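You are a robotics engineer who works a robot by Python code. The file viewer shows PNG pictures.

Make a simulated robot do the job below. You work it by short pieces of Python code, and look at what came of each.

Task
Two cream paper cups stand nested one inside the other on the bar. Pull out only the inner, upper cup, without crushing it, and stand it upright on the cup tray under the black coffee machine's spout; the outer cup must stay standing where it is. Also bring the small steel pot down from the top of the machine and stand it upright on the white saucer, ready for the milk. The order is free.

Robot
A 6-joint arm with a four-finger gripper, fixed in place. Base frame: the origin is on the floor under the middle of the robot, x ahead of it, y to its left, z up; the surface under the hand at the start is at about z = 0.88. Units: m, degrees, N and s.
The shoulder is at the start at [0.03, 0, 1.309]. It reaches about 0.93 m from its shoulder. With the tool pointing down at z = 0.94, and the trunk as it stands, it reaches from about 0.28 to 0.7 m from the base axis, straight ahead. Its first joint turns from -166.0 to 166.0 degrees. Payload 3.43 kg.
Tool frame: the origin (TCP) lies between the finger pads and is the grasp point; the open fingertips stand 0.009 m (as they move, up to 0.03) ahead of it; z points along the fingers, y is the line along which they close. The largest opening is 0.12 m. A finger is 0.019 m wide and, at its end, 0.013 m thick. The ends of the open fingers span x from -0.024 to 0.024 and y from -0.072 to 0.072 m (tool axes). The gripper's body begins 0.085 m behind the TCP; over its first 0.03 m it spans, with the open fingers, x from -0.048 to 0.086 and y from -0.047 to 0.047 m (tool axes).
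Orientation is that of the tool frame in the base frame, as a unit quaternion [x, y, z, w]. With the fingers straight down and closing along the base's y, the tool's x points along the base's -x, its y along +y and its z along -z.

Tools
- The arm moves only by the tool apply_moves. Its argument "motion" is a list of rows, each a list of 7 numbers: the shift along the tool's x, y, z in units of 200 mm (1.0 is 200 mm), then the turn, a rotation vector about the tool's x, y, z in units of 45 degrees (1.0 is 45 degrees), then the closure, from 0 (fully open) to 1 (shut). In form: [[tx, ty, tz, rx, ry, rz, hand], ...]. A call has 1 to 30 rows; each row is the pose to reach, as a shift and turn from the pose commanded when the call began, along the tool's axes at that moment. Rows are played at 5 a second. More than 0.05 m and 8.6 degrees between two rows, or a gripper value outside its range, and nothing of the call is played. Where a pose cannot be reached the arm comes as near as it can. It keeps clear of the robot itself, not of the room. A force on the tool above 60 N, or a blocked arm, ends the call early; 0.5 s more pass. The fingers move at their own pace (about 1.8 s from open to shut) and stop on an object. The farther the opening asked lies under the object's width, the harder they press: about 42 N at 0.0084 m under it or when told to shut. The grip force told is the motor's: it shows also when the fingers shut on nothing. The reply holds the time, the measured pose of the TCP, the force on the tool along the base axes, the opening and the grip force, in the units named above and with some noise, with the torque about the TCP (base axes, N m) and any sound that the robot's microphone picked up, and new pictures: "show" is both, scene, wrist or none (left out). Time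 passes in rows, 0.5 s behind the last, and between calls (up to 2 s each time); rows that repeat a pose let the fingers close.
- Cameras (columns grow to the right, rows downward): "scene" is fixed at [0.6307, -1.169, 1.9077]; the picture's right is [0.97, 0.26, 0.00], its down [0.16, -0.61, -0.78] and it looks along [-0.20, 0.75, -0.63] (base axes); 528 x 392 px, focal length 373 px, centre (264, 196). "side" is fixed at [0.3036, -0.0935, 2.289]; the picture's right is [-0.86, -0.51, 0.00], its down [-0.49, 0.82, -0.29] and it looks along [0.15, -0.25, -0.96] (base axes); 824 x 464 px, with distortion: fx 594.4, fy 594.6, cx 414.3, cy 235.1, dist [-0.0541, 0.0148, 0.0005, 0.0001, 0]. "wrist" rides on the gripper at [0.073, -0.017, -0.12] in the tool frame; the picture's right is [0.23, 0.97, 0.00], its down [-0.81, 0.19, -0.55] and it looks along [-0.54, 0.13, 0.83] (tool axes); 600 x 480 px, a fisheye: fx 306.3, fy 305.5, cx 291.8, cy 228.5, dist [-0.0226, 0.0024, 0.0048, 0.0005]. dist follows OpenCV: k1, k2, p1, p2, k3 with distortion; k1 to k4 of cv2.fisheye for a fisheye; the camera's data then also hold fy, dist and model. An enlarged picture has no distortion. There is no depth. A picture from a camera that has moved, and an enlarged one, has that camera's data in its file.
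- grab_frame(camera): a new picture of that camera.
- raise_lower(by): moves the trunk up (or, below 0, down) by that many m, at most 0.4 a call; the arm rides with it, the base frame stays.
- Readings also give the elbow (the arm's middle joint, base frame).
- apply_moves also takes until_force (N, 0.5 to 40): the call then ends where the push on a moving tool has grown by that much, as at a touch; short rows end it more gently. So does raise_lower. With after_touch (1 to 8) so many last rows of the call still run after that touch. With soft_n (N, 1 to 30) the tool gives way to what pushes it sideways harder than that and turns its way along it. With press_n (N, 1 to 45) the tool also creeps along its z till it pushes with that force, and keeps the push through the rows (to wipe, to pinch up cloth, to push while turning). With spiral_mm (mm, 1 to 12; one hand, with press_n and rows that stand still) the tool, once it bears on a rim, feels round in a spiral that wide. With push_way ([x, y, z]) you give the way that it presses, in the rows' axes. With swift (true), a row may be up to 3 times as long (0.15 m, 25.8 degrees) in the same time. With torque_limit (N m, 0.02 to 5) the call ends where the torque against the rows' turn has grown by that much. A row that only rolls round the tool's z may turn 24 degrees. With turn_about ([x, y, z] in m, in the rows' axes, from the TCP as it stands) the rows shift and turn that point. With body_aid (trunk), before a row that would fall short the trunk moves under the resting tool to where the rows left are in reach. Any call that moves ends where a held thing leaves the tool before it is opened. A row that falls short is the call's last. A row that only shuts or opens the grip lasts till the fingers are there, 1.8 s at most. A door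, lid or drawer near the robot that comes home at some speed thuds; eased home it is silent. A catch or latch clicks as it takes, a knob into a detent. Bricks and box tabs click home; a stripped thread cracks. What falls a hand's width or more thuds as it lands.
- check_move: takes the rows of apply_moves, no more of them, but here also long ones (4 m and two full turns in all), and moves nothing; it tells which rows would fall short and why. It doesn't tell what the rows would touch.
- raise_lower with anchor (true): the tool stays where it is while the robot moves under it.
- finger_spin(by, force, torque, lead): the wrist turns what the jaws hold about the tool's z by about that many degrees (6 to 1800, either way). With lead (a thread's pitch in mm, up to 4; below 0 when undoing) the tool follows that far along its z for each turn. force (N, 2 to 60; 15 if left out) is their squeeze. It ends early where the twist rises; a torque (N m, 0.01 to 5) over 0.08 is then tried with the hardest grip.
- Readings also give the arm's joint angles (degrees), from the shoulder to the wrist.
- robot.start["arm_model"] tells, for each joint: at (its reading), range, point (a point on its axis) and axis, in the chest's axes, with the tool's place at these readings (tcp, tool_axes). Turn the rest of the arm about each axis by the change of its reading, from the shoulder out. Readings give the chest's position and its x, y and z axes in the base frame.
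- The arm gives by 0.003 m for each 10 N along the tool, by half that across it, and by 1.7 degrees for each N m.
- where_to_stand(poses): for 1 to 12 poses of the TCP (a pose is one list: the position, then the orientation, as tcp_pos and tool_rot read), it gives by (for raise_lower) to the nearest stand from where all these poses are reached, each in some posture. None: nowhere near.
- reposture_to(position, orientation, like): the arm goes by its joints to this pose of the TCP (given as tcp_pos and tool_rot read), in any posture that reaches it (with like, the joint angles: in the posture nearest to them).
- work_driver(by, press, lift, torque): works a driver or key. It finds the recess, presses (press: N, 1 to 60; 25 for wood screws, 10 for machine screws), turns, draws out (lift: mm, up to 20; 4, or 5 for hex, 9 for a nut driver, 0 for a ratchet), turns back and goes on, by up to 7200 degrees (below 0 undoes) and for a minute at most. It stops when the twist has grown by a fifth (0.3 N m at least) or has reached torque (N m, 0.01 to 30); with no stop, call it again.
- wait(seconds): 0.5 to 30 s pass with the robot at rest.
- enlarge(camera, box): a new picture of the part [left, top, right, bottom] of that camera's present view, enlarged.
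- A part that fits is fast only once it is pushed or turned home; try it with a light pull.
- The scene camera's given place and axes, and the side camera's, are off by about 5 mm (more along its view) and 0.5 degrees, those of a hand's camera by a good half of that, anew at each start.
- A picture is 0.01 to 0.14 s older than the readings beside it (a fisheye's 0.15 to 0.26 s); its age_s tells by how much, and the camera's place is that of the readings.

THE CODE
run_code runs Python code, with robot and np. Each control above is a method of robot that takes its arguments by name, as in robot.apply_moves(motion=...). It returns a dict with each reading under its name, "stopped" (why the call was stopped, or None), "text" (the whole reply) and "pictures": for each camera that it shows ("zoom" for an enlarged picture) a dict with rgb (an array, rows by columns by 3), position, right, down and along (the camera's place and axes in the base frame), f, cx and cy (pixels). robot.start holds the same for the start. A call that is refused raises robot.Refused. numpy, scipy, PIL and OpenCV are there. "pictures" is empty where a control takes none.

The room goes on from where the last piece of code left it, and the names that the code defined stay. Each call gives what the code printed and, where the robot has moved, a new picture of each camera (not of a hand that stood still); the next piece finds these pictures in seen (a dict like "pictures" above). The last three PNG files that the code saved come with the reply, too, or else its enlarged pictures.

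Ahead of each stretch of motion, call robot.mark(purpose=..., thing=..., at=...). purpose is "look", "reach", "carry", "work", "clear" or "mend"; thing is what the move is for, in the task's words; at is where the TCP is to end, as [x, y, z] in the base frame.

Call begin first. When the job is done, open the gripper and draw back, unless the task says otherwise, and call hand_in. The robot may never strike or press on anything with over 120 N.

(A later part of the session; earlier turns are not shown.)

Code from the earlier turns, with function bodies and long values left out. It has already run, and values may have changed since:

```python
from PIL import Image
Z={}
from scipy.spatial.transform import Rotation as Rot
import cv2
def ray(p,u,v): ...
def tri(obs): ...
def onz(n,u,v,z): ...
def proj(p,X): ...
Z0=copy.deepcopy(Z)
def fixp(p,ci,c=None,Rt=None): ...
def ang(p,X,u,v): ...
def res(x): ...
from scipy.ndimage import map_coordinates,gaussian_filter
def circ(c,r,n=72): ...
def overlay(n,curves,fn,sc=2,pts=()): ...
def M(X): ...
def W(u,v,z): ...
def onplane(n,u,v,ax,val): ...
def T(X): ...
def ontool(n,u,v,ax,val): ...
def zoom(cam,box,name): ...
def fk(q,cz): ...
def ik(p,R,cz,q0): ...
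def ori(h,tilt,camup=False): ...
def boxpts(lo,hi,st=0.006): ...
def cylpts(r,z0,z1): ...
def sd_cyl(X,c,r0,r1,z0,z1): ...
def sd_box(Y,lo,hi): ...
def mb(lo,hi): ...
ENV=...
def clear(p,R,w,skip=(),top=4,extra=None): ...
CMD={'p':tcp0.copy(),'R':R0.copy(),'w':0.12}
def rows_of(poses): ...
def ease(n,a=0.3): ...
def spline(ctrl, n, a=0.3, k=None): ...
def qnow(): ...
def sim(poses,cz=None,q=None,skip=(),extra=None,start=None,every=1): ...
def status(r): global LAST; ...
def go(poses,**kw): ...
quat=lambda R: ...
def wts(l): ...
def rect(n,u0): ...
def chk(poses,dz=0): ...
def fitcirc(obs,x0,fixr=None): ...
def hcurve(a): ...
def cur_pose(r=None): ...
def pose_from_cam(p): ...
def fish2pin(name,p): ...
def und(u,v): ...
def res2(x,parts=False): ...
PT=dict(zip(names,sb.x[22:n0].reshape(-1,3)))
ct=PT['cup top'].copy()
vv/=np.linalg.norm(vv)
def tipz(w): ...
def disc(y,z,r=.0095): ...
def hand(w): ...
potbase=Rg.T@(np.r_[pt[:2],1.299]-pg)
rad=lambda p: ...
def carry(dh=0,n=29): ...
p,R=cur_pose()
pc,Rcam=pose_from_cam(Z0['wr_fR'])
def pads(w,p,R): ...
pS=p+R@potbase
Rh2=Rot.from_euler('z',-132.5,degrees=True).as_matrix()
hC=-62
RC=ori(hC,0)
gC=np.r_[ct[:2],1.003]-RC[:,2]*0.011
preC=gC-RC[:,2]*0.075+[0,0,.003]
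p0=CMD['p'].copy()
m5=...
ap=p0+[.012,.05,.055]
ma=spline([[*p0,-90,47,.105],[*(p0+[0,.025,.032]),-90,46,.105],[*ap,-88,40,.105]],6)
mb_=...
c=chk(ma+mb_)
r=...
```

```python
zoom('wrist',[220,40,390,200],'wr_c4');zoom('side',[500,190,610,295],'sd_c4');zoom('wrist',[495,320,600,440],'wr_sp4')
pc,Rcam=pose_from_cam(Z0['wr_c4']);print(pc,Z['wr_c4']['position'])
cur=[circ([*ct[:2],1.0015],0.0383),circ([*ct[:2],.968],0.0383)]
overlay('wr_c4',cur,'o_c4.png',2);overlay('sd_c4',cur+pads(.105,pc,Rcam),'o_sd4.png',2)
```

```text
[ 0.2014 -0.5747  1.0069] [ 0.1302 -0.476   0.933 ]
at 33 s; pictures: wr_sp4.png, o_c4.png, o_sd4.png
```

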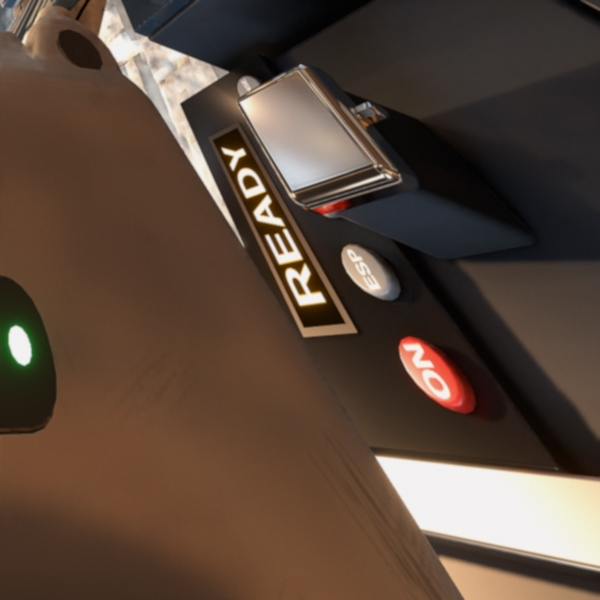

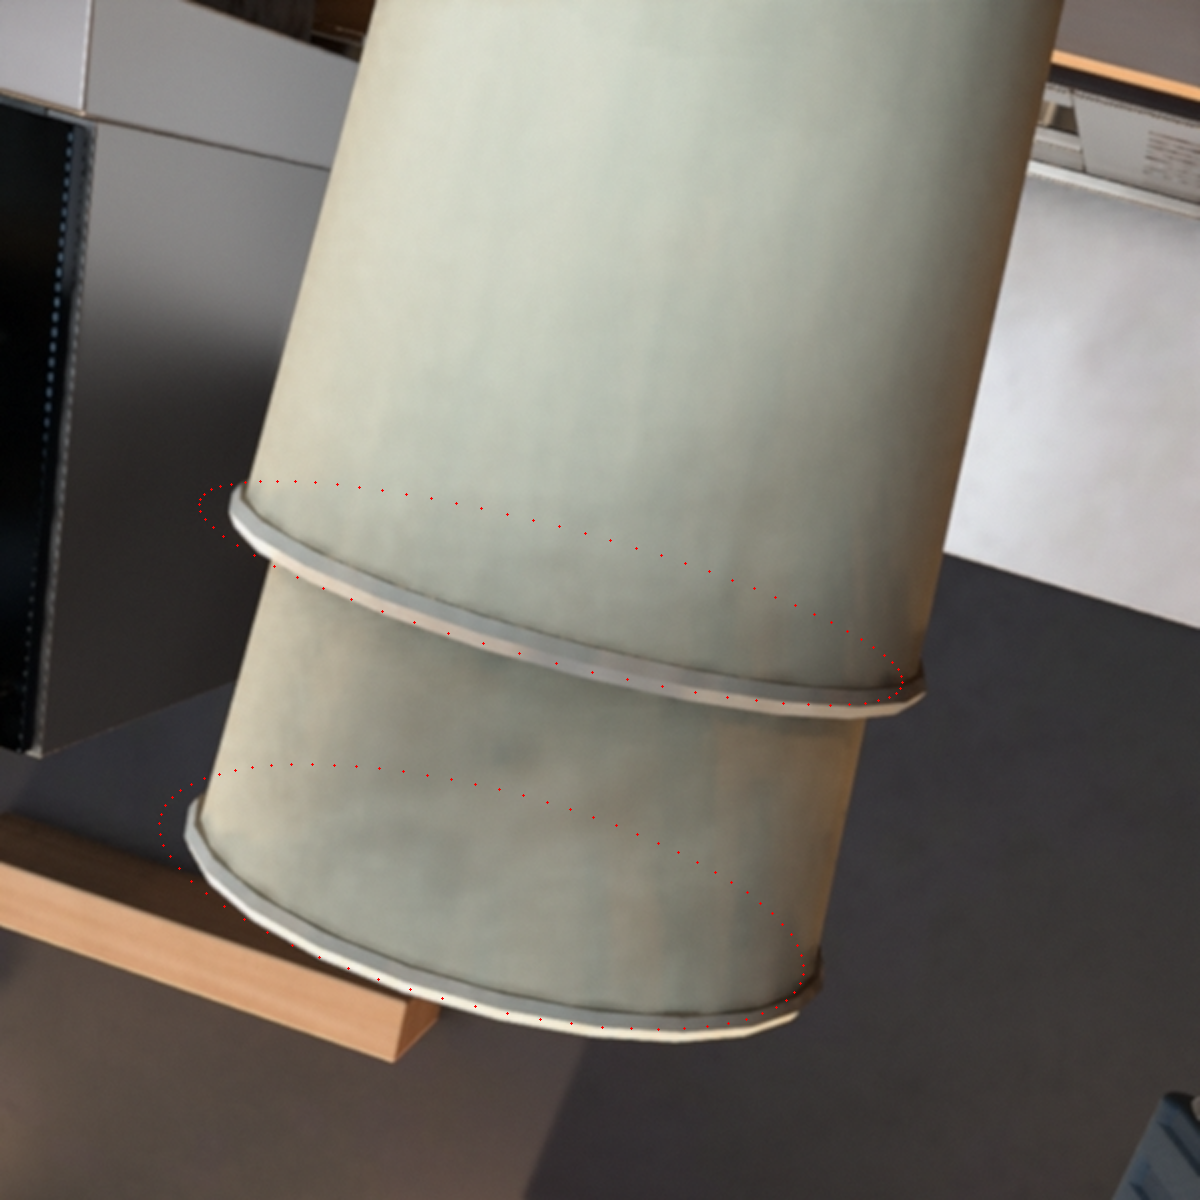

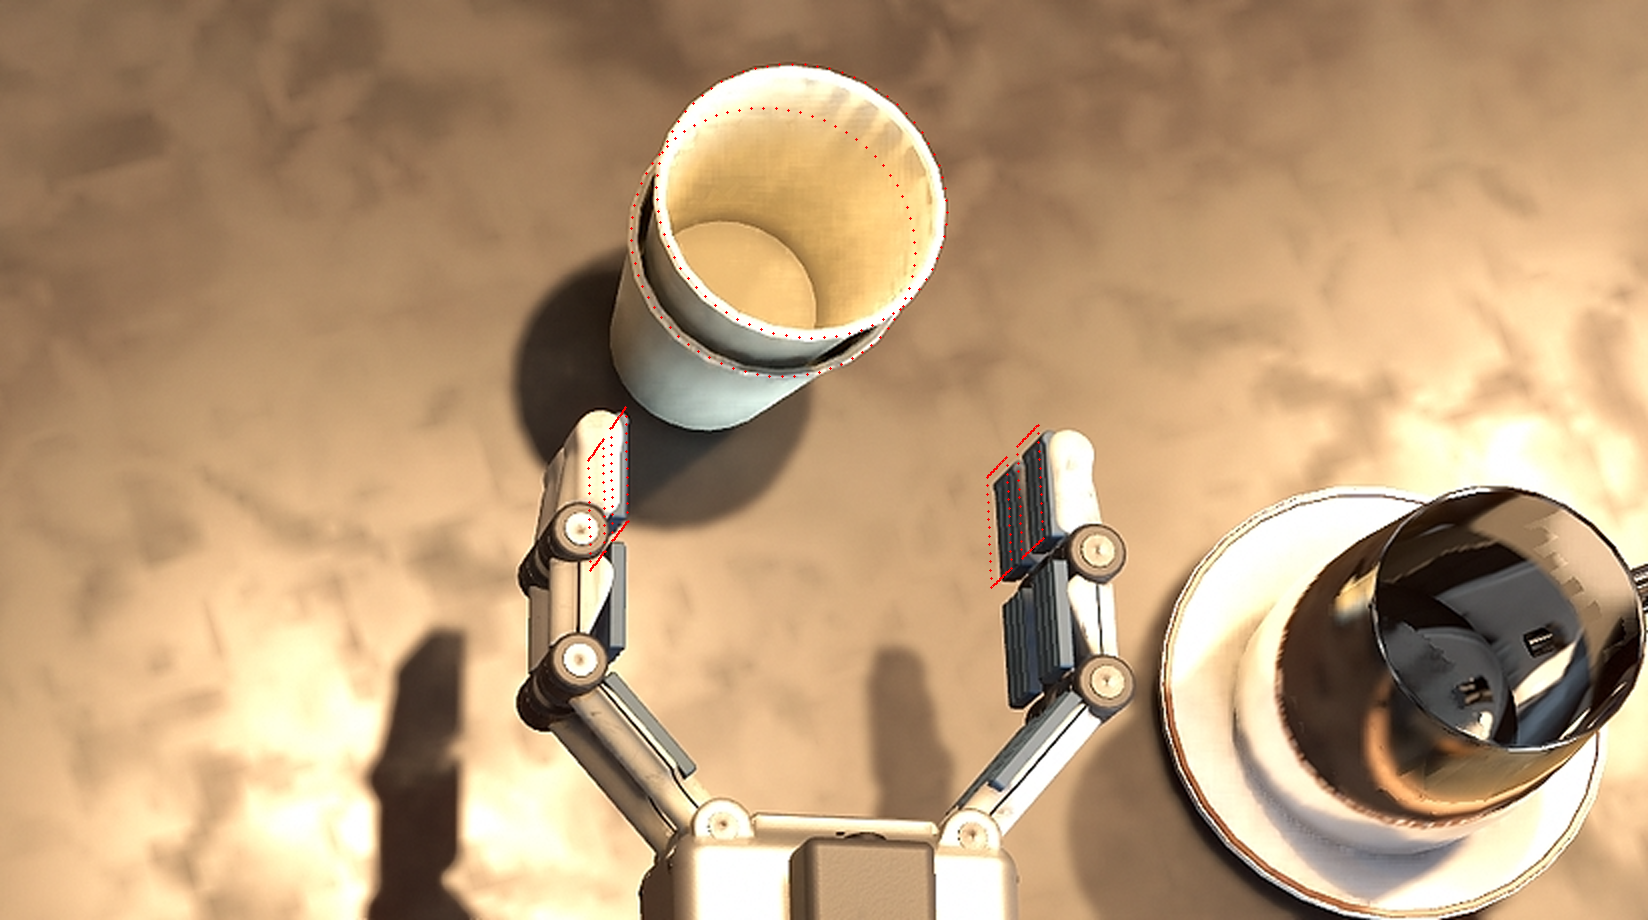

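```python
print('nozzle',M(onplane('wr_sp4',378,111,vv,0)),'ON',M(onplane('wr_sp4',424,369,vv,.0824)),'ESP',M(onplane('wr_sp4',362,271,vv,.039)),'plate bot L/R',M(onplane('wr_sp4',401,178,vv,.035)),M(onplane('wr_sp4',302,66,vv,-.035)))
top_o={'wr_c4':[(92,417),(104,443),(160,481),(250,510),(340,522),(395,511),(411,490)],'wr_c3':[(57,341),(514,392)]}
low_o={'wr_c4':[(114,253),(125,273),(200,307),(300,341),(400,358),(450,357),(464,345)],'wr_c3':[(49,232),(479,238)]}
print(fitcirc(top_o,[.242,-.65,1.0015,.038]),fitcirc(low_o,[.242,-.65,.968,.038]))
ct=ct+RC[:,1]*0.0021;print(ct)
CMD['p']=np.array([.2011,-.5744,1.0070]);CMD['R']=Rot.from_rotvec(np.radians([-.3,-.15,0.05])).as_matrix()@RC
gC=np.r_[ct[:2],1.0018]-RC[:,2]*0.011
m6=spline([[*CMD['p'],hC,0,.105],[*(gC-RC[:,2]*.035),hC,0,.105],[*gC,hC,0,.105]],8)
m6=[(p,R,w) for (p,R,_),w in zip(m6,[.105]*5+[.100,.095,.090])]
robot.mark(purpose='reach',thing='inner, upper cup',at=[float(a) for a in gC])
r=go(m6)
zoom('wrist',[150,80,460,320],'wr_c5');zoom('side',[505,180,595,260],'sd_c5');zoom('scene',[135,275,225,355],'sc_c5')
```

```text
nozzle [0.045  0.     1.1076] ON [0.1018 0.0824 1.2185] ESP [0.1058 0.039  1.2214] plate bot L/R [0.0394 0.035  1.1206] [ 0.0353 -0.035   1.1219]
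(array([ 0.243 , -0.651 ,  1.0022,  0.0391]), array([ 1.2,  0.2, -0.4, -0.3, -0.6, -0.1,  0.5, -1.2, -0.3])) (array([ 0.2445, -0.6528,  0.9689,  0.0396]), array([ 0.8,  0.2,  0.5, -0.4, -0.3, -0.1,  0.3, -1. , -0.2]))
[ 0.2421 -0.65    0.9981]
t: 34.9
tcp_pos: [0.2353, -0.6419, 1.002]
tool_rot: [0.367, 0.606, -0.363, 0.605]
force: [0.0, -0.7, 0.0]
torque: [0.0, -0.01, 0.02]
width: 0.09
gripper_force: 0.0
joint angles: [78.0, 80.2, 0.0, 92.8, -15.9, -83.0, 2.2]
elbow: [0.1047, -0.3433, 1.3214]
joints allow a turn about the tool's z of: [170.0, -170.0]
trunk travel left (down, up): [-0.21, 0.23]
chest position: [0.0, -0.0007, 1.2993]
chest axes: [[1.0, 0.0, 0.0001], [0.0, 1.0, 0.0001], [-0.0001, -0.0001, 1.0]]
err mm [-1.6152 -1.6188  0.2   ] deg [ 0.3196 -0.0975 -0.1638]
at 35 s; pictures: scene, wrist, side, wr_c5.png, sd_c5.png, sc_c5.png
```

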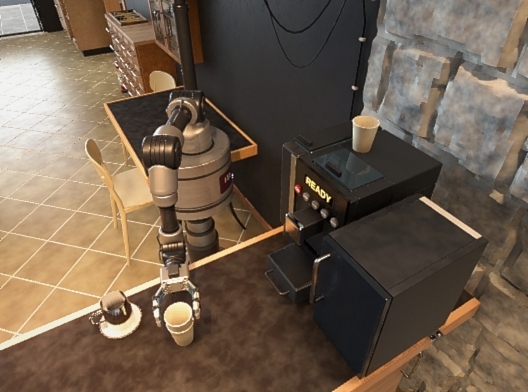

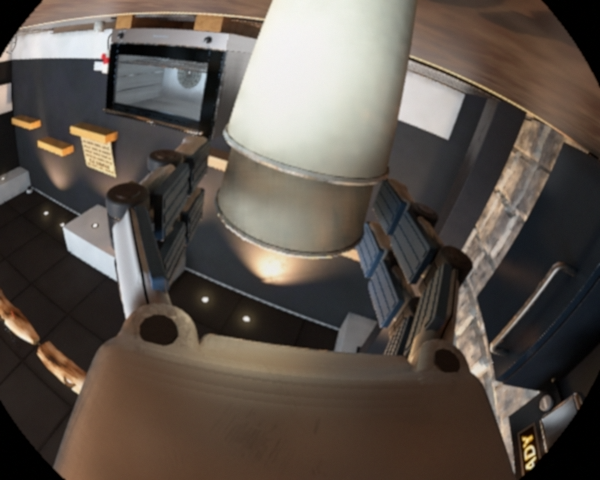

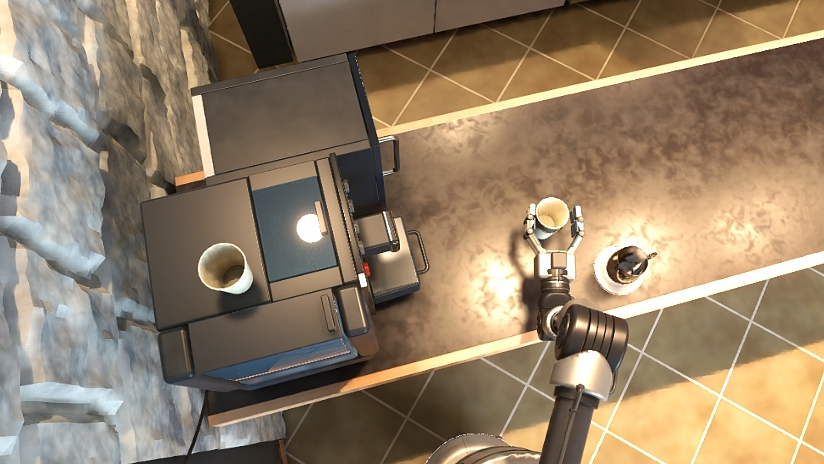

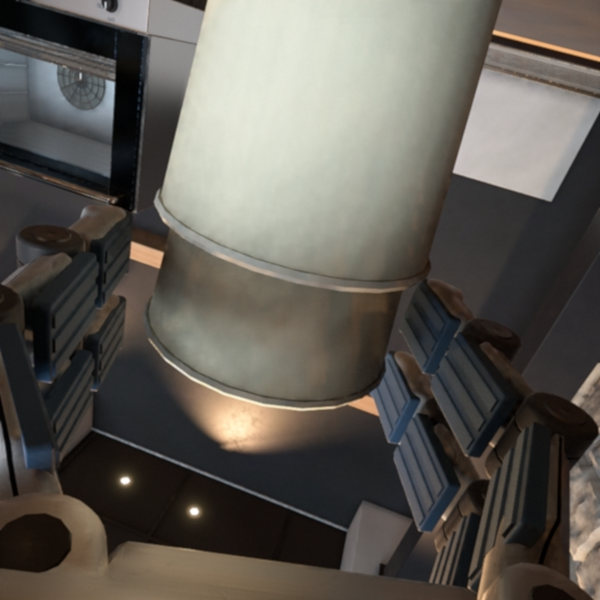

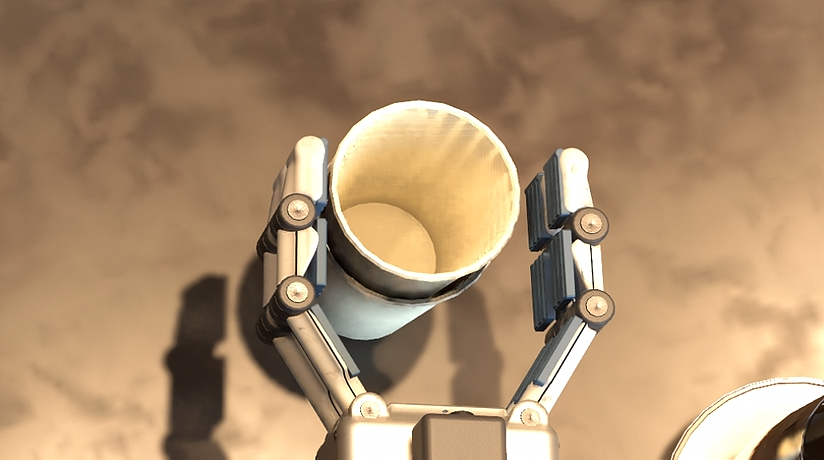

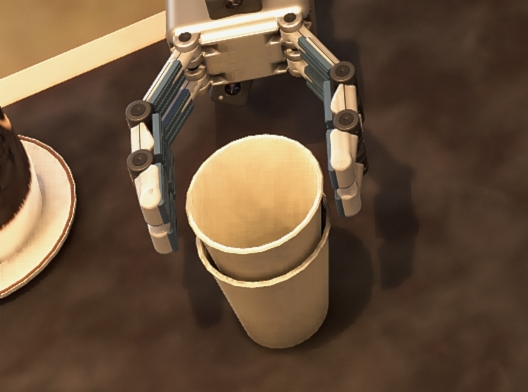

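```python
pc,Rcam=pose_from_cam(Z0['wr_c5']);print(pc,pc-CMD['p'])
K={'k1 +':[('sc_c5',343,70),('sd_c5',297,292)],'k1 -':[('sc_c5',137,109),('sd_c5',597,307)],'k2 +':[('sc_c5',346.5,118),('sd_c5',298,210)],'k2 -':[('sc_c5',139,159),('sd_c5',591,224)],'p +':[('sc_c5',290,17),('sd_c5',370,408)],'p -':[('sc_c5',184,37),('sd_c5',530,416)]}
KT={k:Rcam.T@(tri(o)[0]-pc) for k,o in K.items()}
for k in KT: print(k,KT[k])
def edgefit(n,c,rr,sign=-1,half=.004):
    # strongest outward bright-to-dark edge along radial lines
    g=Z[n]['rgb'].astype(float).mean(2);out=[]
    for t in np.linspace(0,2*np.pi,60,endpoint=False):
        s=np.linspace(rr-half,rr+half,81);q=proj(Z[n],np.c_[c[0]+s*np.cos(t),c[1]+s*np.sin(t),np.full(81,c[2])])
        v=gaussian_filter(map_coordinates(g,[q[:,1],q[:,0]],order=1),2);d=np.gradient(v)*sign;out.append(tuple(q[d.argmax()]))
    return out
c0=np.r_[PT['cup top'][:2],1.0]
eo={n:edgefit(n,c0,.0385,half=.003) for n in('sc_c5','sd_c5')}
x,f=fitcirc(eo,[*c0,.038]);keep=np.abs(f)<.8
eo={n:[q for q,k in zip(eo[n],keep[i*60:(i+1)*60]) if k] for i,n in enumerate(eo)}
x,f=fitcirc(eo,x);print('fixed',x,keep.sum(),f.std(),Rcam.T@(x[:3]-pc))
xw,f=fitcirc({'wr_c5':[(145,315),(152,346),(186,377),(240,400),(300,411),(345,406),(374,391)]},[*ct[:2],1.0015,.038],.0383);print('wrist top',Rcam.T@(xw[:3]-pc),f)
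xw2,f=fitcirc({'wr_c5':[(153,202),(162,221),(210,251),(280,276),(350,292),(400,290),(424,281),(431,270)]},[*ct[:2],.968,.038],.0383);print('wrist outer',Rcam.T@(xw2[:3]-pc),f)
overlay('wr_c5',pads(.0915,pc,Rcam)+[circ(xw[:3],.0383),circ(xw2[:3],.0383)],'o5.png',2)
```

```text
[ 0.2366 -0.6417  1.0007] [-0.0003 -0.0014 -0.0011]
k1 + [-0.0233  0.0566 -0.044 ]
k1 - [-0.0234 -0.0611 -0.0445]
k2 + [-0.0234  0.0557 -0.01  ]
k2 - [-0.0233 -0.0602 -0.0102]
p + [-0.0238  0.0291 -0.09  ]
p - [-0.0234 -0.0333 -0.0901]
fixed [ 0.2402 -0.6509  0.9999  0.0385] 112 0.2553992847344274 [ 0.0007 -0.001   0.0098]
wrist top [-0.0016  0.0012  0.0129] [ 0.1 -0.1 -0.1  0.2 -0.1  0.  -0. ]
wrist outer [0.034  0.0007 0.011 ] [-0.1 -0.1  0.3  0.3 -0.5 -0.1  0.1  0. ]
at 35 s; pictures: o5.png
```

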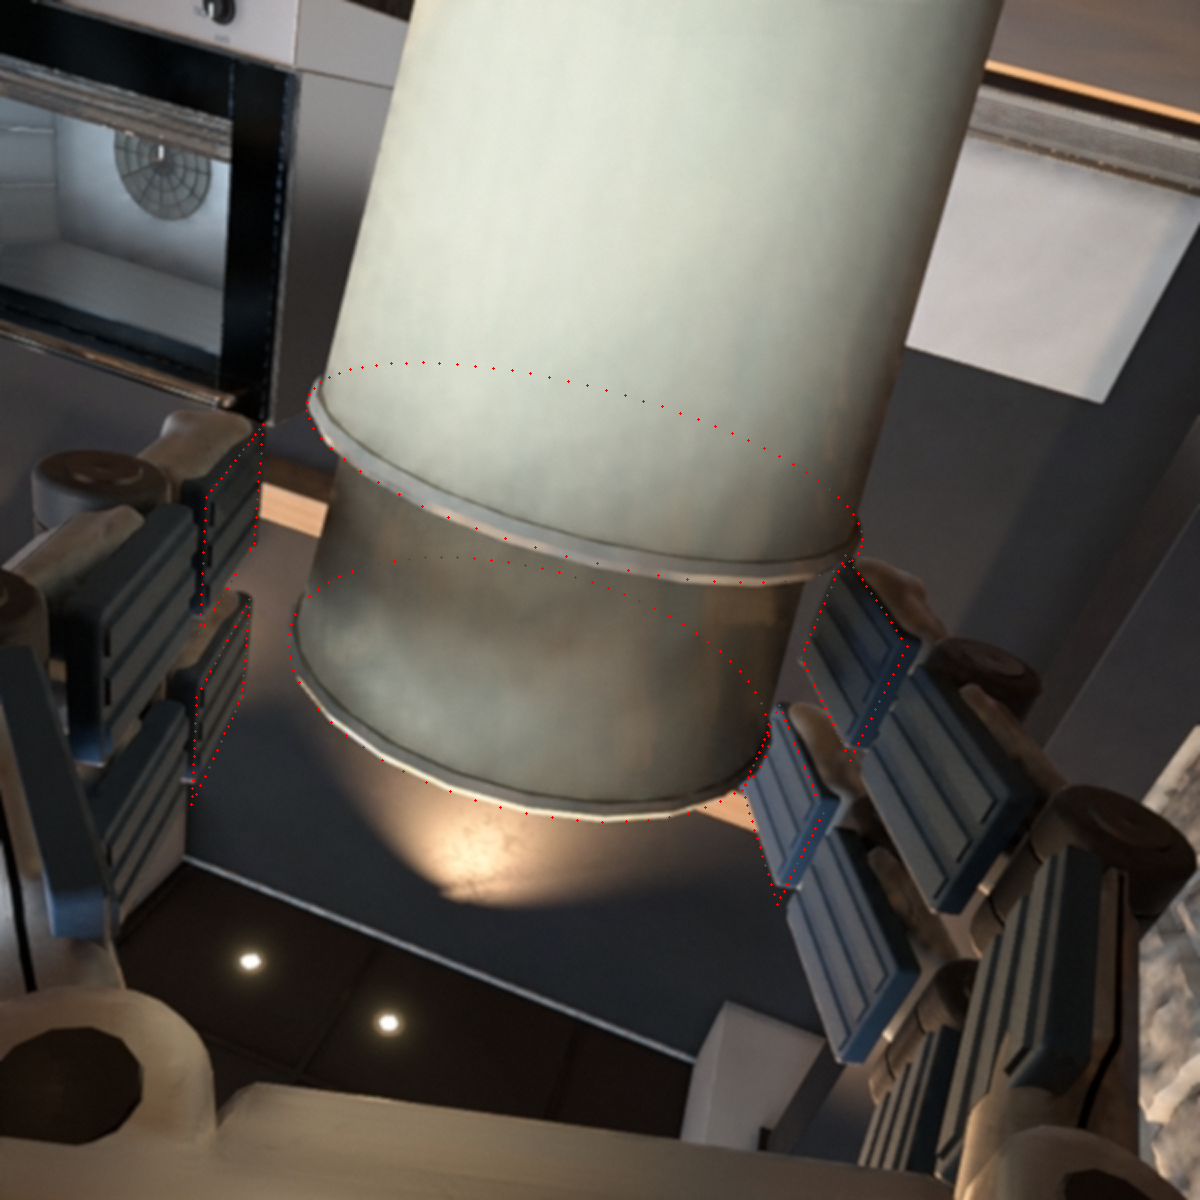

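```python
gC=gC+RC[:,1]*.001+[0,0,.0004]
r=go([(gC,RC,.082),(gC,RC,.0745)])
zoom('wrist',[150,80,460,320],'wr_c6');zoom('side',[505,180,595,260],'sd_c6');zoom('scene',[140,285,220,350],'sc_c6')
```

```text
t: 35.5
tcp_pos: [0.2368, -0.6416, 1.0022]
tool_rot: [0.368, 0.606, -0.363, 0.605]
force: [-0.8, -0.2, -0.5]
torque: [-0.01, -0.02, 0.02]
width: 0.0748
gripper_force: 0.1
joint angles: [77.9, 80.2, 0.0, 92.6, -15.7, -82.8, 2.2]
elbow: [0.1049, -0.3468, 1.3221]
joints allow a turn about the tool's z of: [170.0, -170.0]
trunk travel left (down, up): [-0.21, 0.23]
chest position: [0.0001, -0.0006, 1.2993]
chest axes: [[1.0, 0.0, 0.0], [0.0, 1.0, 0.0], [0.0, 0.0, 1.0]]
err mm [-0.9982 -1.7883  0.    ] deg [ 0.3889 -0.1392 -0.2332]
at 36 s; pictures: scene, wrist, side, wr_c6.png, sd_c6.png, sc_c6.png
```

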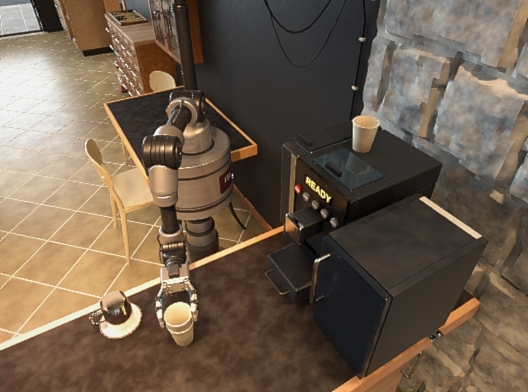

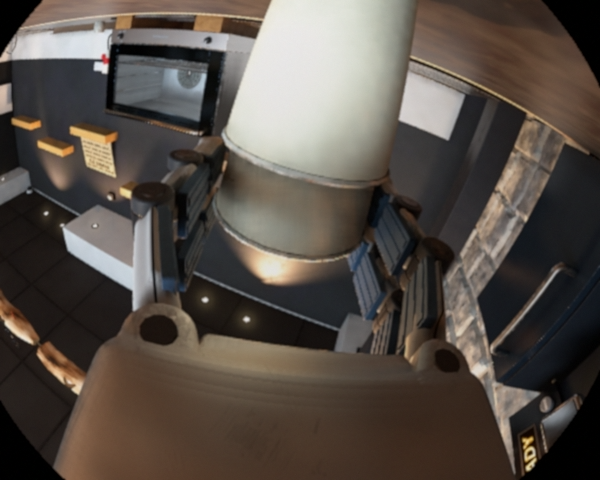

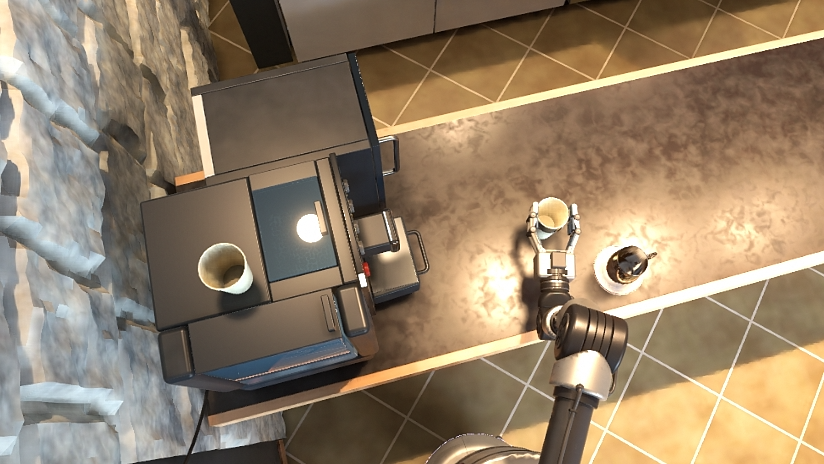

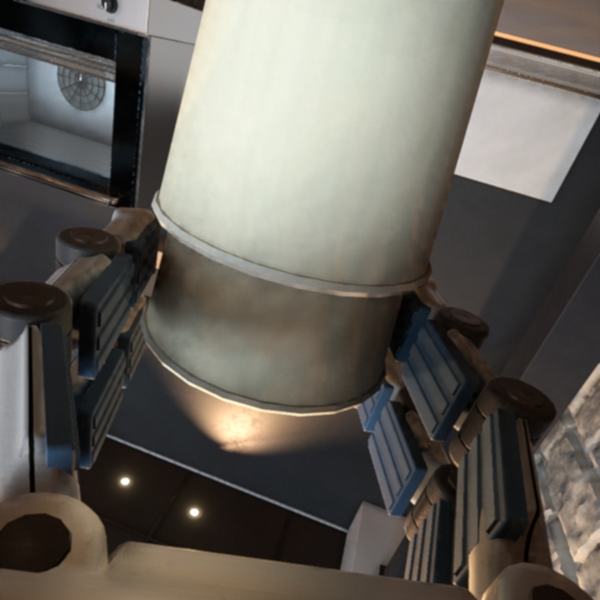

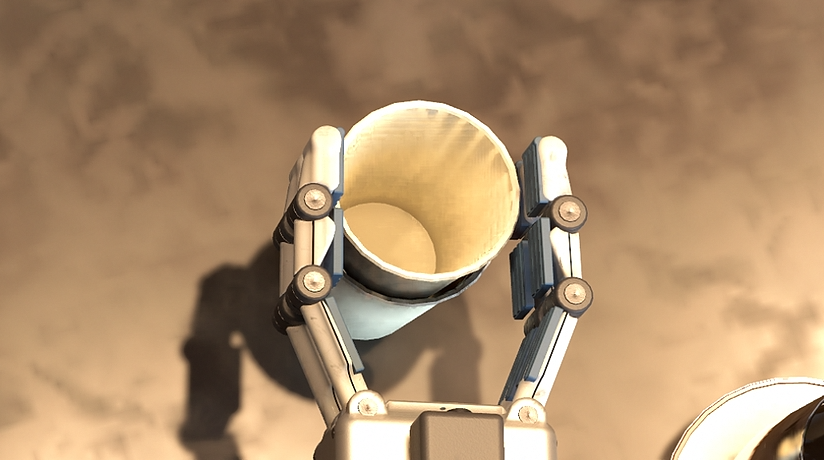

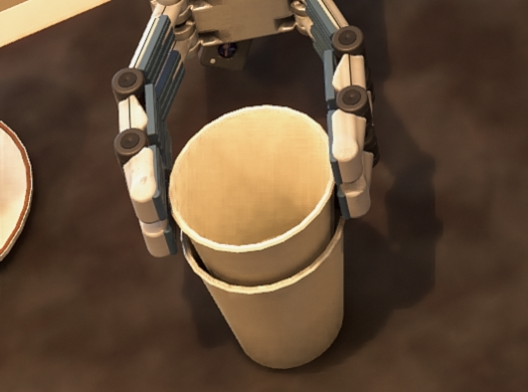

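```python
r=go([(gC,RC,.0705)])
zoom('wrist',[150,80,460,320],'wr_c7');zoom('side',[505,180,595,260],'sd_c7');zoom('scene',[140,285,220,350],'sc_c7')
```

```text
t: 36.1
tcp_pos: [0.2368, -0.6415, 1.0021]
tool_rot: [0.367, 0.606, -0.363, 0.605]
force: [0.7, -0.2, -0.5]
mean force: [0.2, -0.05, 0.05]
torque: [0.02, 0.04, -0.03]
width: 0.0711
gripper_force: 0.1
joint angles: [77.9, 80.2, 0.0, 92.6, -15.7, -82.8, 2.2]
elbow: [0.1049, -0.3468, 1.3221]
joints allow a turn about the tool's z of: [170.0, -170.0]
trunk travel left (down, up): [-0.21, 0.23]
chest position: [0.0001, -0.0006, 1.2993]
chest axes: [[1.0, 0.0, 0.0], [0.0, 1.0, 0.0], [0.0, 0.0, 1.0]]
err mm [-0.9982 -1.6883 -0.1   ] deg [ 0.3196 -0.0975 -0.1638]
at 36 s; pictures: scene, wrist, side, wr_c7.png, sd_c7.png, sc_c7.png
```

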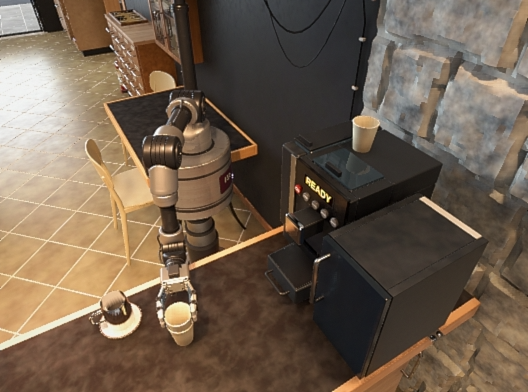

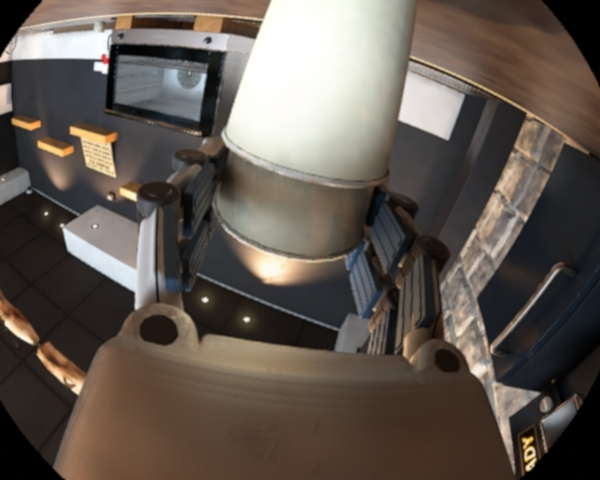

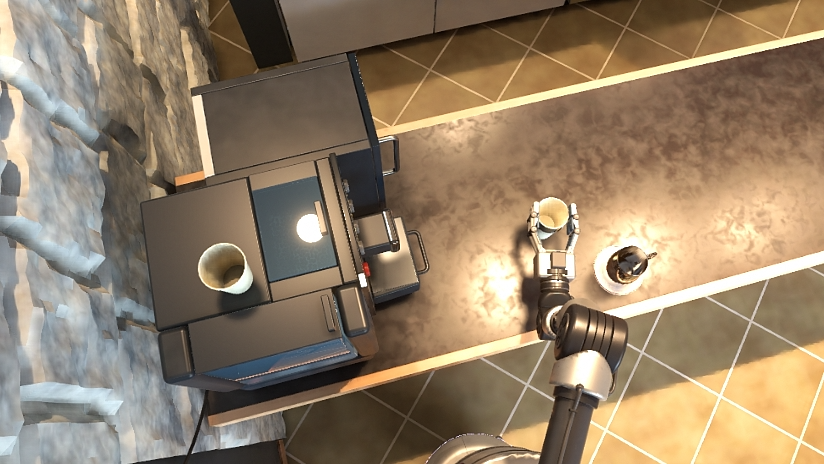

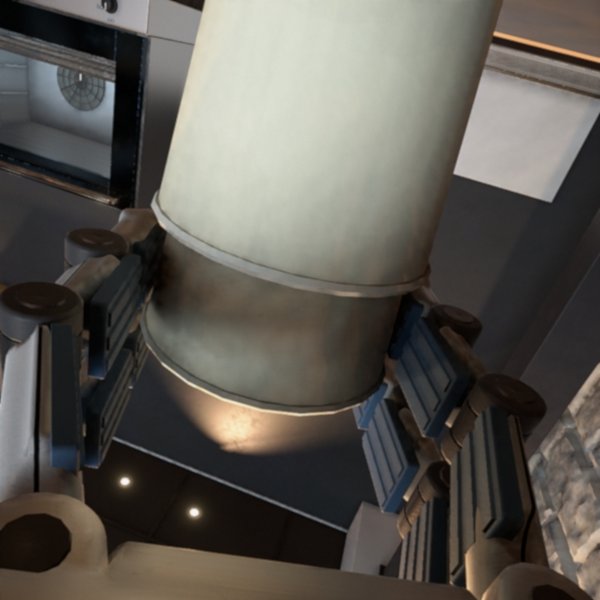

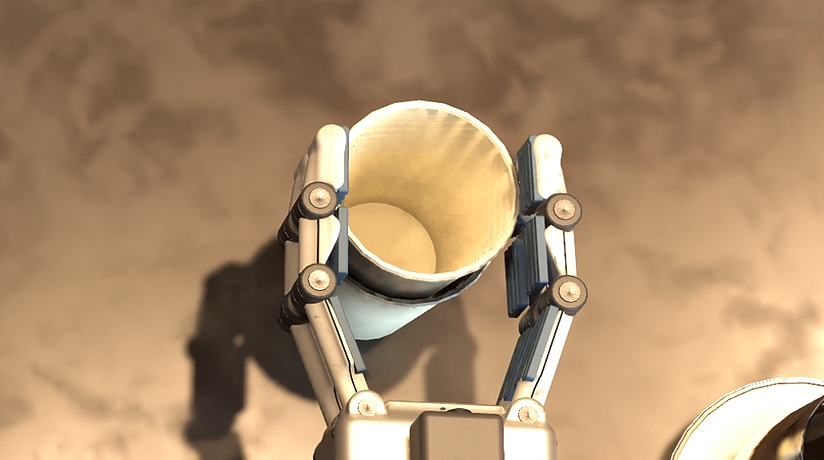

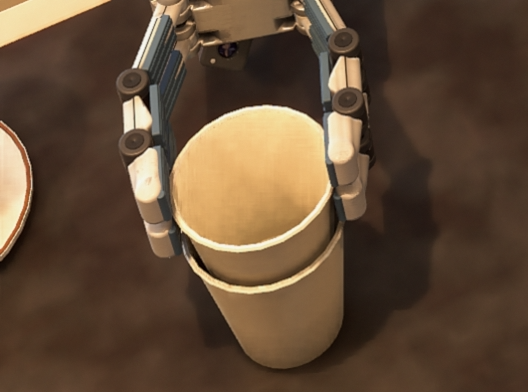

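```python
zoom('wrist',[185,135,255,225],'wr_gL');zoom('wrist',[340,170,410,270],'wr_gR')
pc,Rcam=pose_from_cam(Z0['wr_gL']);print(pc,Rcam.T@(xw[:3]-pc))
# wall radius from the silhouette in the earlier picture with open fingers
def wallr(n,u,v,c):
    o,d=ray(Z[n],u,v);t=((c[:2]-o[:2])@d[:2])/(d[:2]@d[:2]);X=o+d*t;return round(np.hypot(*(X[:2]-c[:2])),4),round(X[2],4)
g=Z['wr_c5']['rgb'].astype(float)
for u,v in[(169,231),(160,265),(151,296),(401,295),(393,328),(387,355)]: print(wallr('wr_c5',u,v,xw))
for u,v in[(135,282),(118,342),(102,396),(432,362),(421,418),(410,472),(92,417),(411,490)]: print(wallr('wr_c4',u,v,xw))
for n in('wr_gL','wr_gR'):
    Z[n]=dict(Z[n]);Z[n]['rgb']=(255*(Z0[n]['rgb']/255.)**0.6).astype(np.uint8)
    overlay(n,pads(.0726,pc,Rcam),'o_'+n+'.png',1.5)
```

```text
[ 0.2382 -0.6418  1.0024] [ 0.0001 -0.0003  0.0121]
(np.float64(0.034), np.float64(0.9748))
(np.float64(0.0354), np.float64(0.9849))
(np.float64(0.037), np.float64(0.9947))
(np.float64(0.0341), np.float64(0.9757))
(np.float64(0.0355), np.float64(0.9856))
(np.float64(0.0369), np.float64(0.9941))
(np.float64(0.0327), np.float64(0.9731))
(np.float64(0.0345), np.float64(0.9861))
(np.float64(0.0363), np.float64(0.9985))
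(np.float64(0.0344), np.float64(0.9735))
(np.float64(0.036), np.float64(0.9856))
(np.float64(0.0376), np.float64(0.9979))
(np.float64(0.0379), np.float64(1.0036))
(np.float64(0.0392), np.float64(1.0018))
at 36 s; pictures: wr_gR.png, o_wr_gL.png, o_wr_gR.png
```

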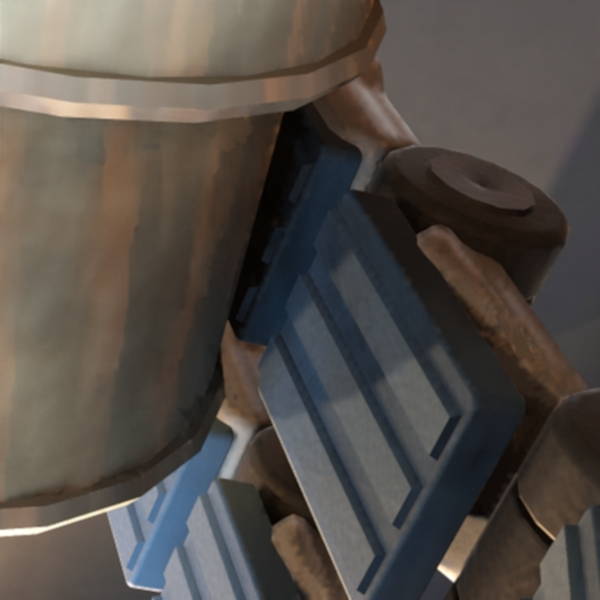

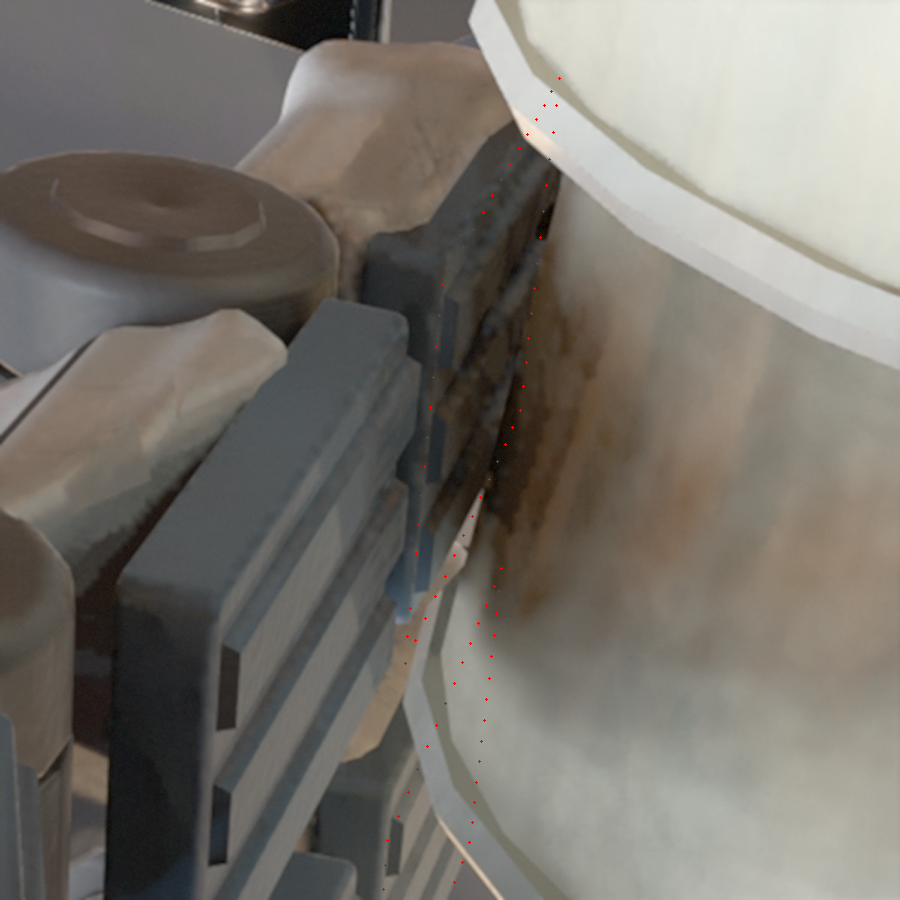

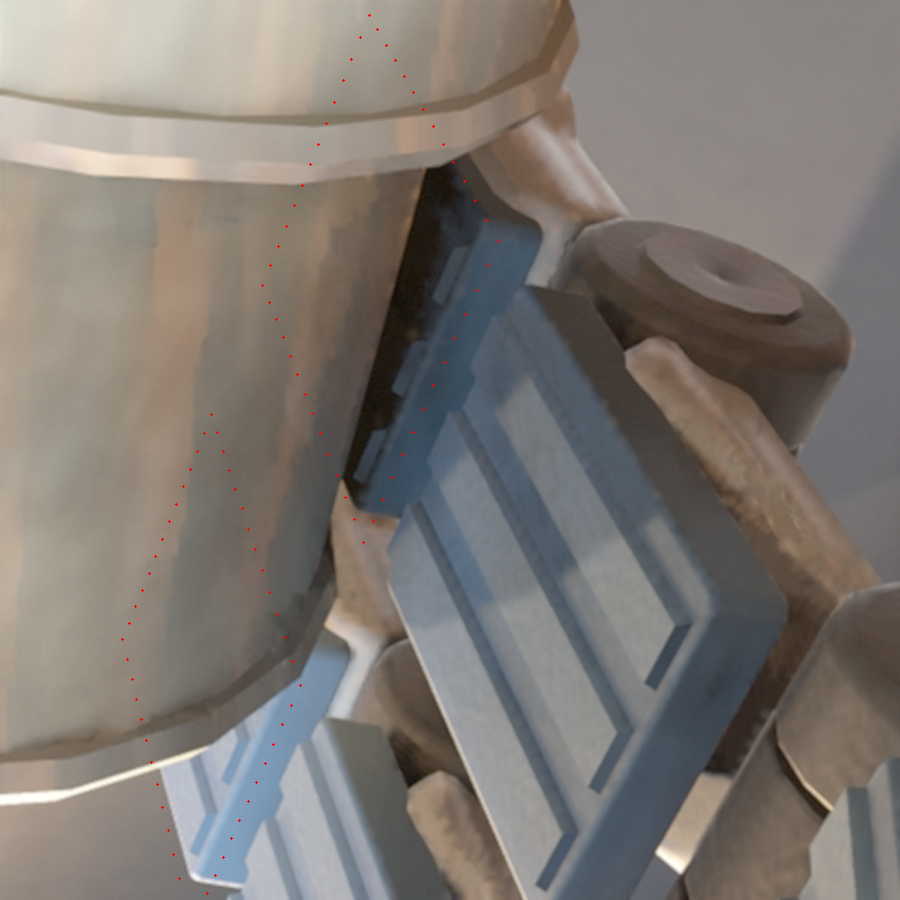

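```python
r=go([(gC,RC,.0738),(gC,RC,.0688)])
zoom('wrist',[150,80,460,320],'wr_c8');zoom('scene',[140,285,220,350],'sc_c8')
```

```text
t: 36.9
tcp_pos: [0.2368, -0.6415, 1.0022]
tool_rot: [0.367, 0.607, -0.362, 0.605]
force: [0.6, -0.7, -0.3]
mean force: [-0.21, -0.14, 0.06]
torque: [0.02, 0.01, 0.0]
width: 0.069
gripper_force: 0.1
joint angles: [77.9, 80.2, 0.0, 92.6, -15.8, -82.8, 2.2]
elbow: [0.1049, -0.3468, 1.3221]
joints allow a turn about the tool's z of: [170.0, -170.0]
trunk travel left (down, up): [-0.21, 0.23]
chest position: [0.0001, -0.0006, 1.2993]
chest axes: [[1.0, 0.0, 0.0], [0.0, 1.0, 0.0], [0.0, 0.0, 1.0]]
err mm [-0.9982 -1.6883  0.    ] deg [ 0.4307 -0.0697 -0.0526]
at 37 s; pictures: scene, wrist, side, wr_c8.png, sc_c8.png
```

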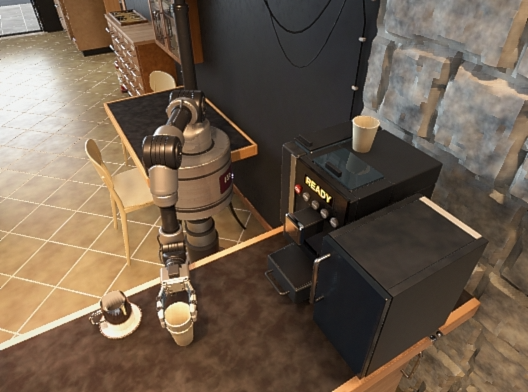

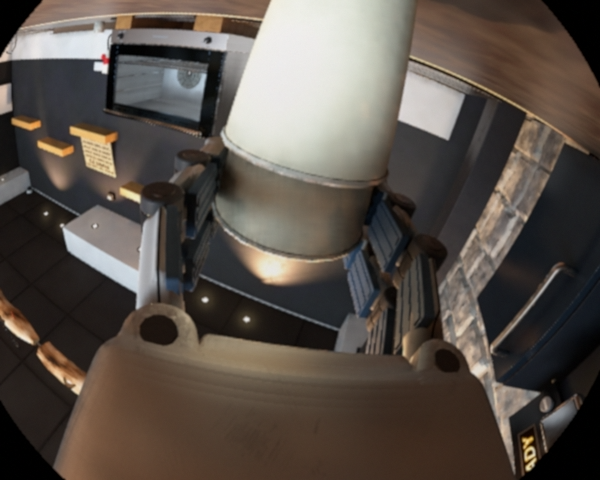

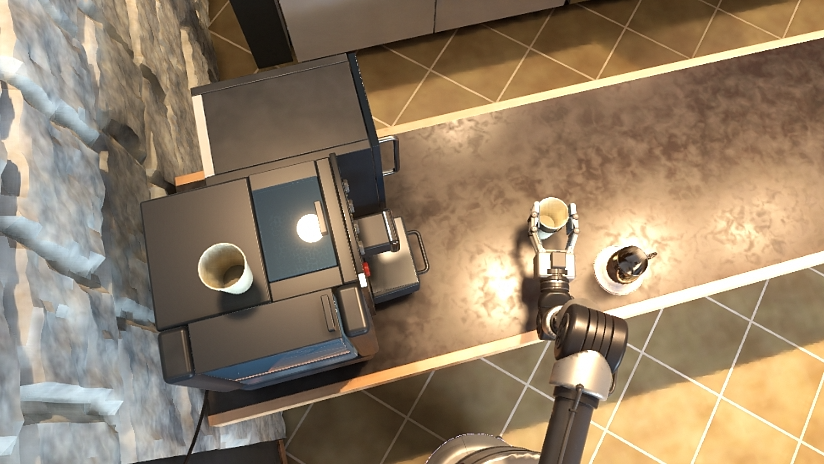

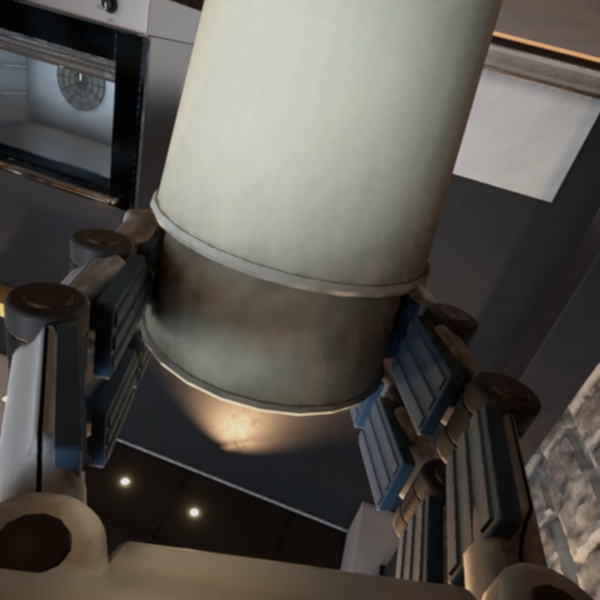

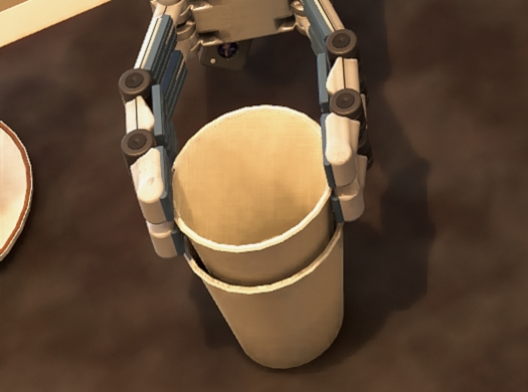

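```python
def shift(a,b,box):
    l,t,r_,b_=box;A=Z0[a]['rgb'].mean(2).astype(np.float32);B=Z0[b]['rgb'].mean(2).astype(np.float32)
    Wm=np.array([[1,0,l],[0,1,t]],np.float32)
    _,Wm=cv2.findTransformECC(A[t:b_,l:r_],B,Wm,cv2.MOTION_TRANSLATION,(3,100,1e-6),None,3);return (Wm[:,2]-[l,t]).round(2)
for a,b in[('wr_c6','wr_c7'),('wr_c7','wr_c8')]:
    print(a,b,'bg',shift(a,b,(10,20,140,180)),'outer L',shift(a,b,(165,10,215,150)),'outer R',shift(a,b,(415,200,460,285)),'outer rim',shift(a,b,(180,220,390,305)),'inner rim',shift(a,b,(165,350,345,425)))
for a,b in[('sc_c6','sc_c7'),('sc_c7','sc_c8')]:
    print(a,b,'inner',shift(a,b,(195,98,310,150)),shift(a,b,(195,215,310,256)),'outer',shift(a,b,(205,265,310,300)),'base',shift(a,b,(215,320,350,375)))
zoom('wrist',[185,135,255,225],'wr_gL2');zoom('wrist',[340,170,410,270],'wr_gR2');zoom('side',[505,180,595,260],'sd_c8')
for n in('wr_gL2','wr_gR2'): Image.fromarray((255*(Z0[n]['rgb']/255.)**0.6).astype(np.uint8)).save(n+'.png')
```

```text
wr_c6 wr_c7 bg [-0.18  0.16] outer L [-0.49  0.26] outer R [-0.64  0.03] outer rim [-0.66 -0.03] inner rim [-0.44 -0.19]
wr_c7 wr_c8 bg [-0.   -0.12] outer L [-0.84 -0.18] outer R [-0.93  0.01] outer rim [-0.63 -0.07] inner rim [-0.71  0.01]
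sc_c6 sc_c7 inner [ 0.02 -0.02] [ 0.06 -0.02] outer [ 0.04 -0.02] base [0.02 0.02]
sc_c7 sc_c8 inner [-0.64 -0.09] [-0.82 -0.02] outer [-0.57  0.01] base [-0.08 -0.06]
at 37 s; pictures: sd_c8.png, wr_gL2.png, wr_gR2.png
```

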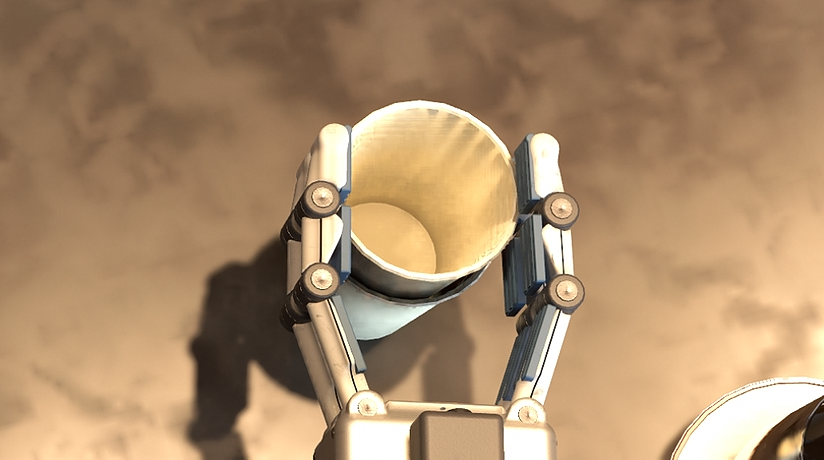

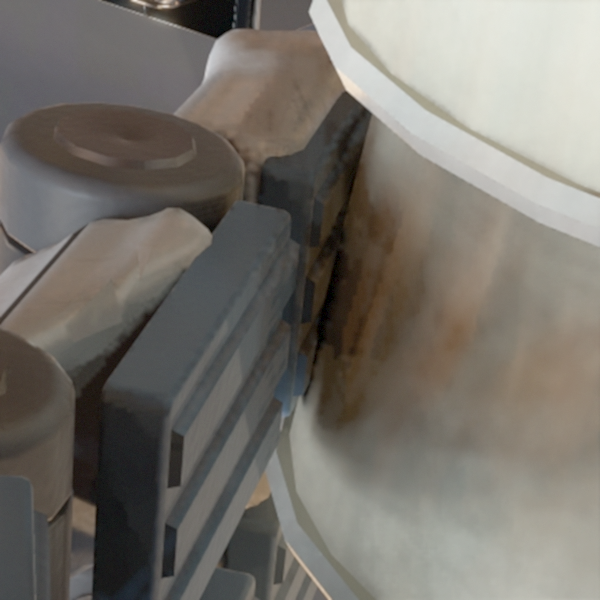

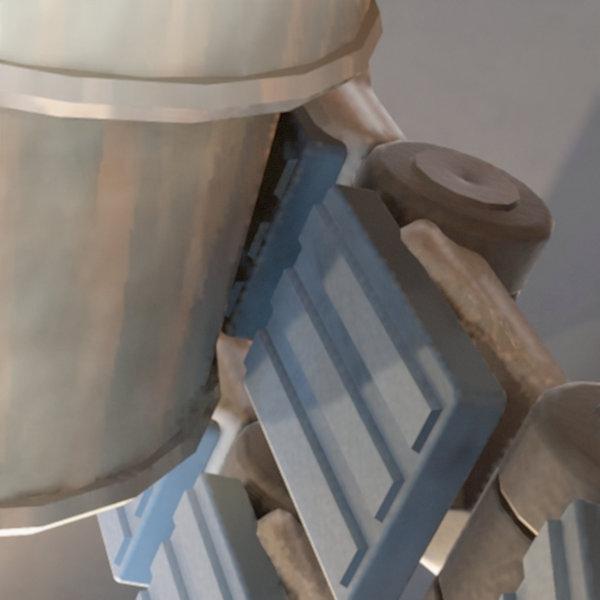

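```python
r=go([(gC,RC,.0721),(gC,RC,.0668)])
zoom('wrist',[150,80,460,320],'wr_c9');zoom('scene',[140,285,220,350],'sc_c9')
for a,b in[('sc_c8','sc_c9')]:
    print(a,b,'inner',shift(a,b,(195,98,310,150)),shift(a,b,(195,215,310,256)),'outer',shift(a,b,(205,265,310,300)),'base',shift(a,b,(215,320,350,375)))
```

```text
t: 37.7
tcp_pos: [0.2368, -0.6415, 1.0023]
tool_rot: [0.367, 0.606, -0.363, 0.605]
force: [-0.5, 0.9, 1.3]
mean force: [0.11, 0.2, 0.19]
torque: [-0.02, 0.05, 0.0]
width: 0.0683
gripper_force: 4.3
joint angles: [77.9, 80.2, 0.0, 92.6, -15.7, -82.8, 2.2]
elbow: [0.1049, -0.3468, 1.3221]
joints allow a turn about the tool's z of: [170.0, -170.0]
trunk travel left (down, up): [-0.21, 0.23]
chest position: [0.0001, -0.0006, 1.2993]
chest axes: [[1.0, 0.0, 0.0], [0.0, 1.0, 0.0], [0.0, 0.0, 1.0]]
err mm [-0.9982 -1.6883  0.1   ] deg [ 0.3196 -0.0975 -0.1638]
sc_c8 sc_c9 inner [0.07 0.13] [ 0.22 -0.58] outer [0.21 0.16] base [0.01 0.07]
at 38 s; pictures: scene, wrist, side, wr_c9.png, sc_c9.png
```

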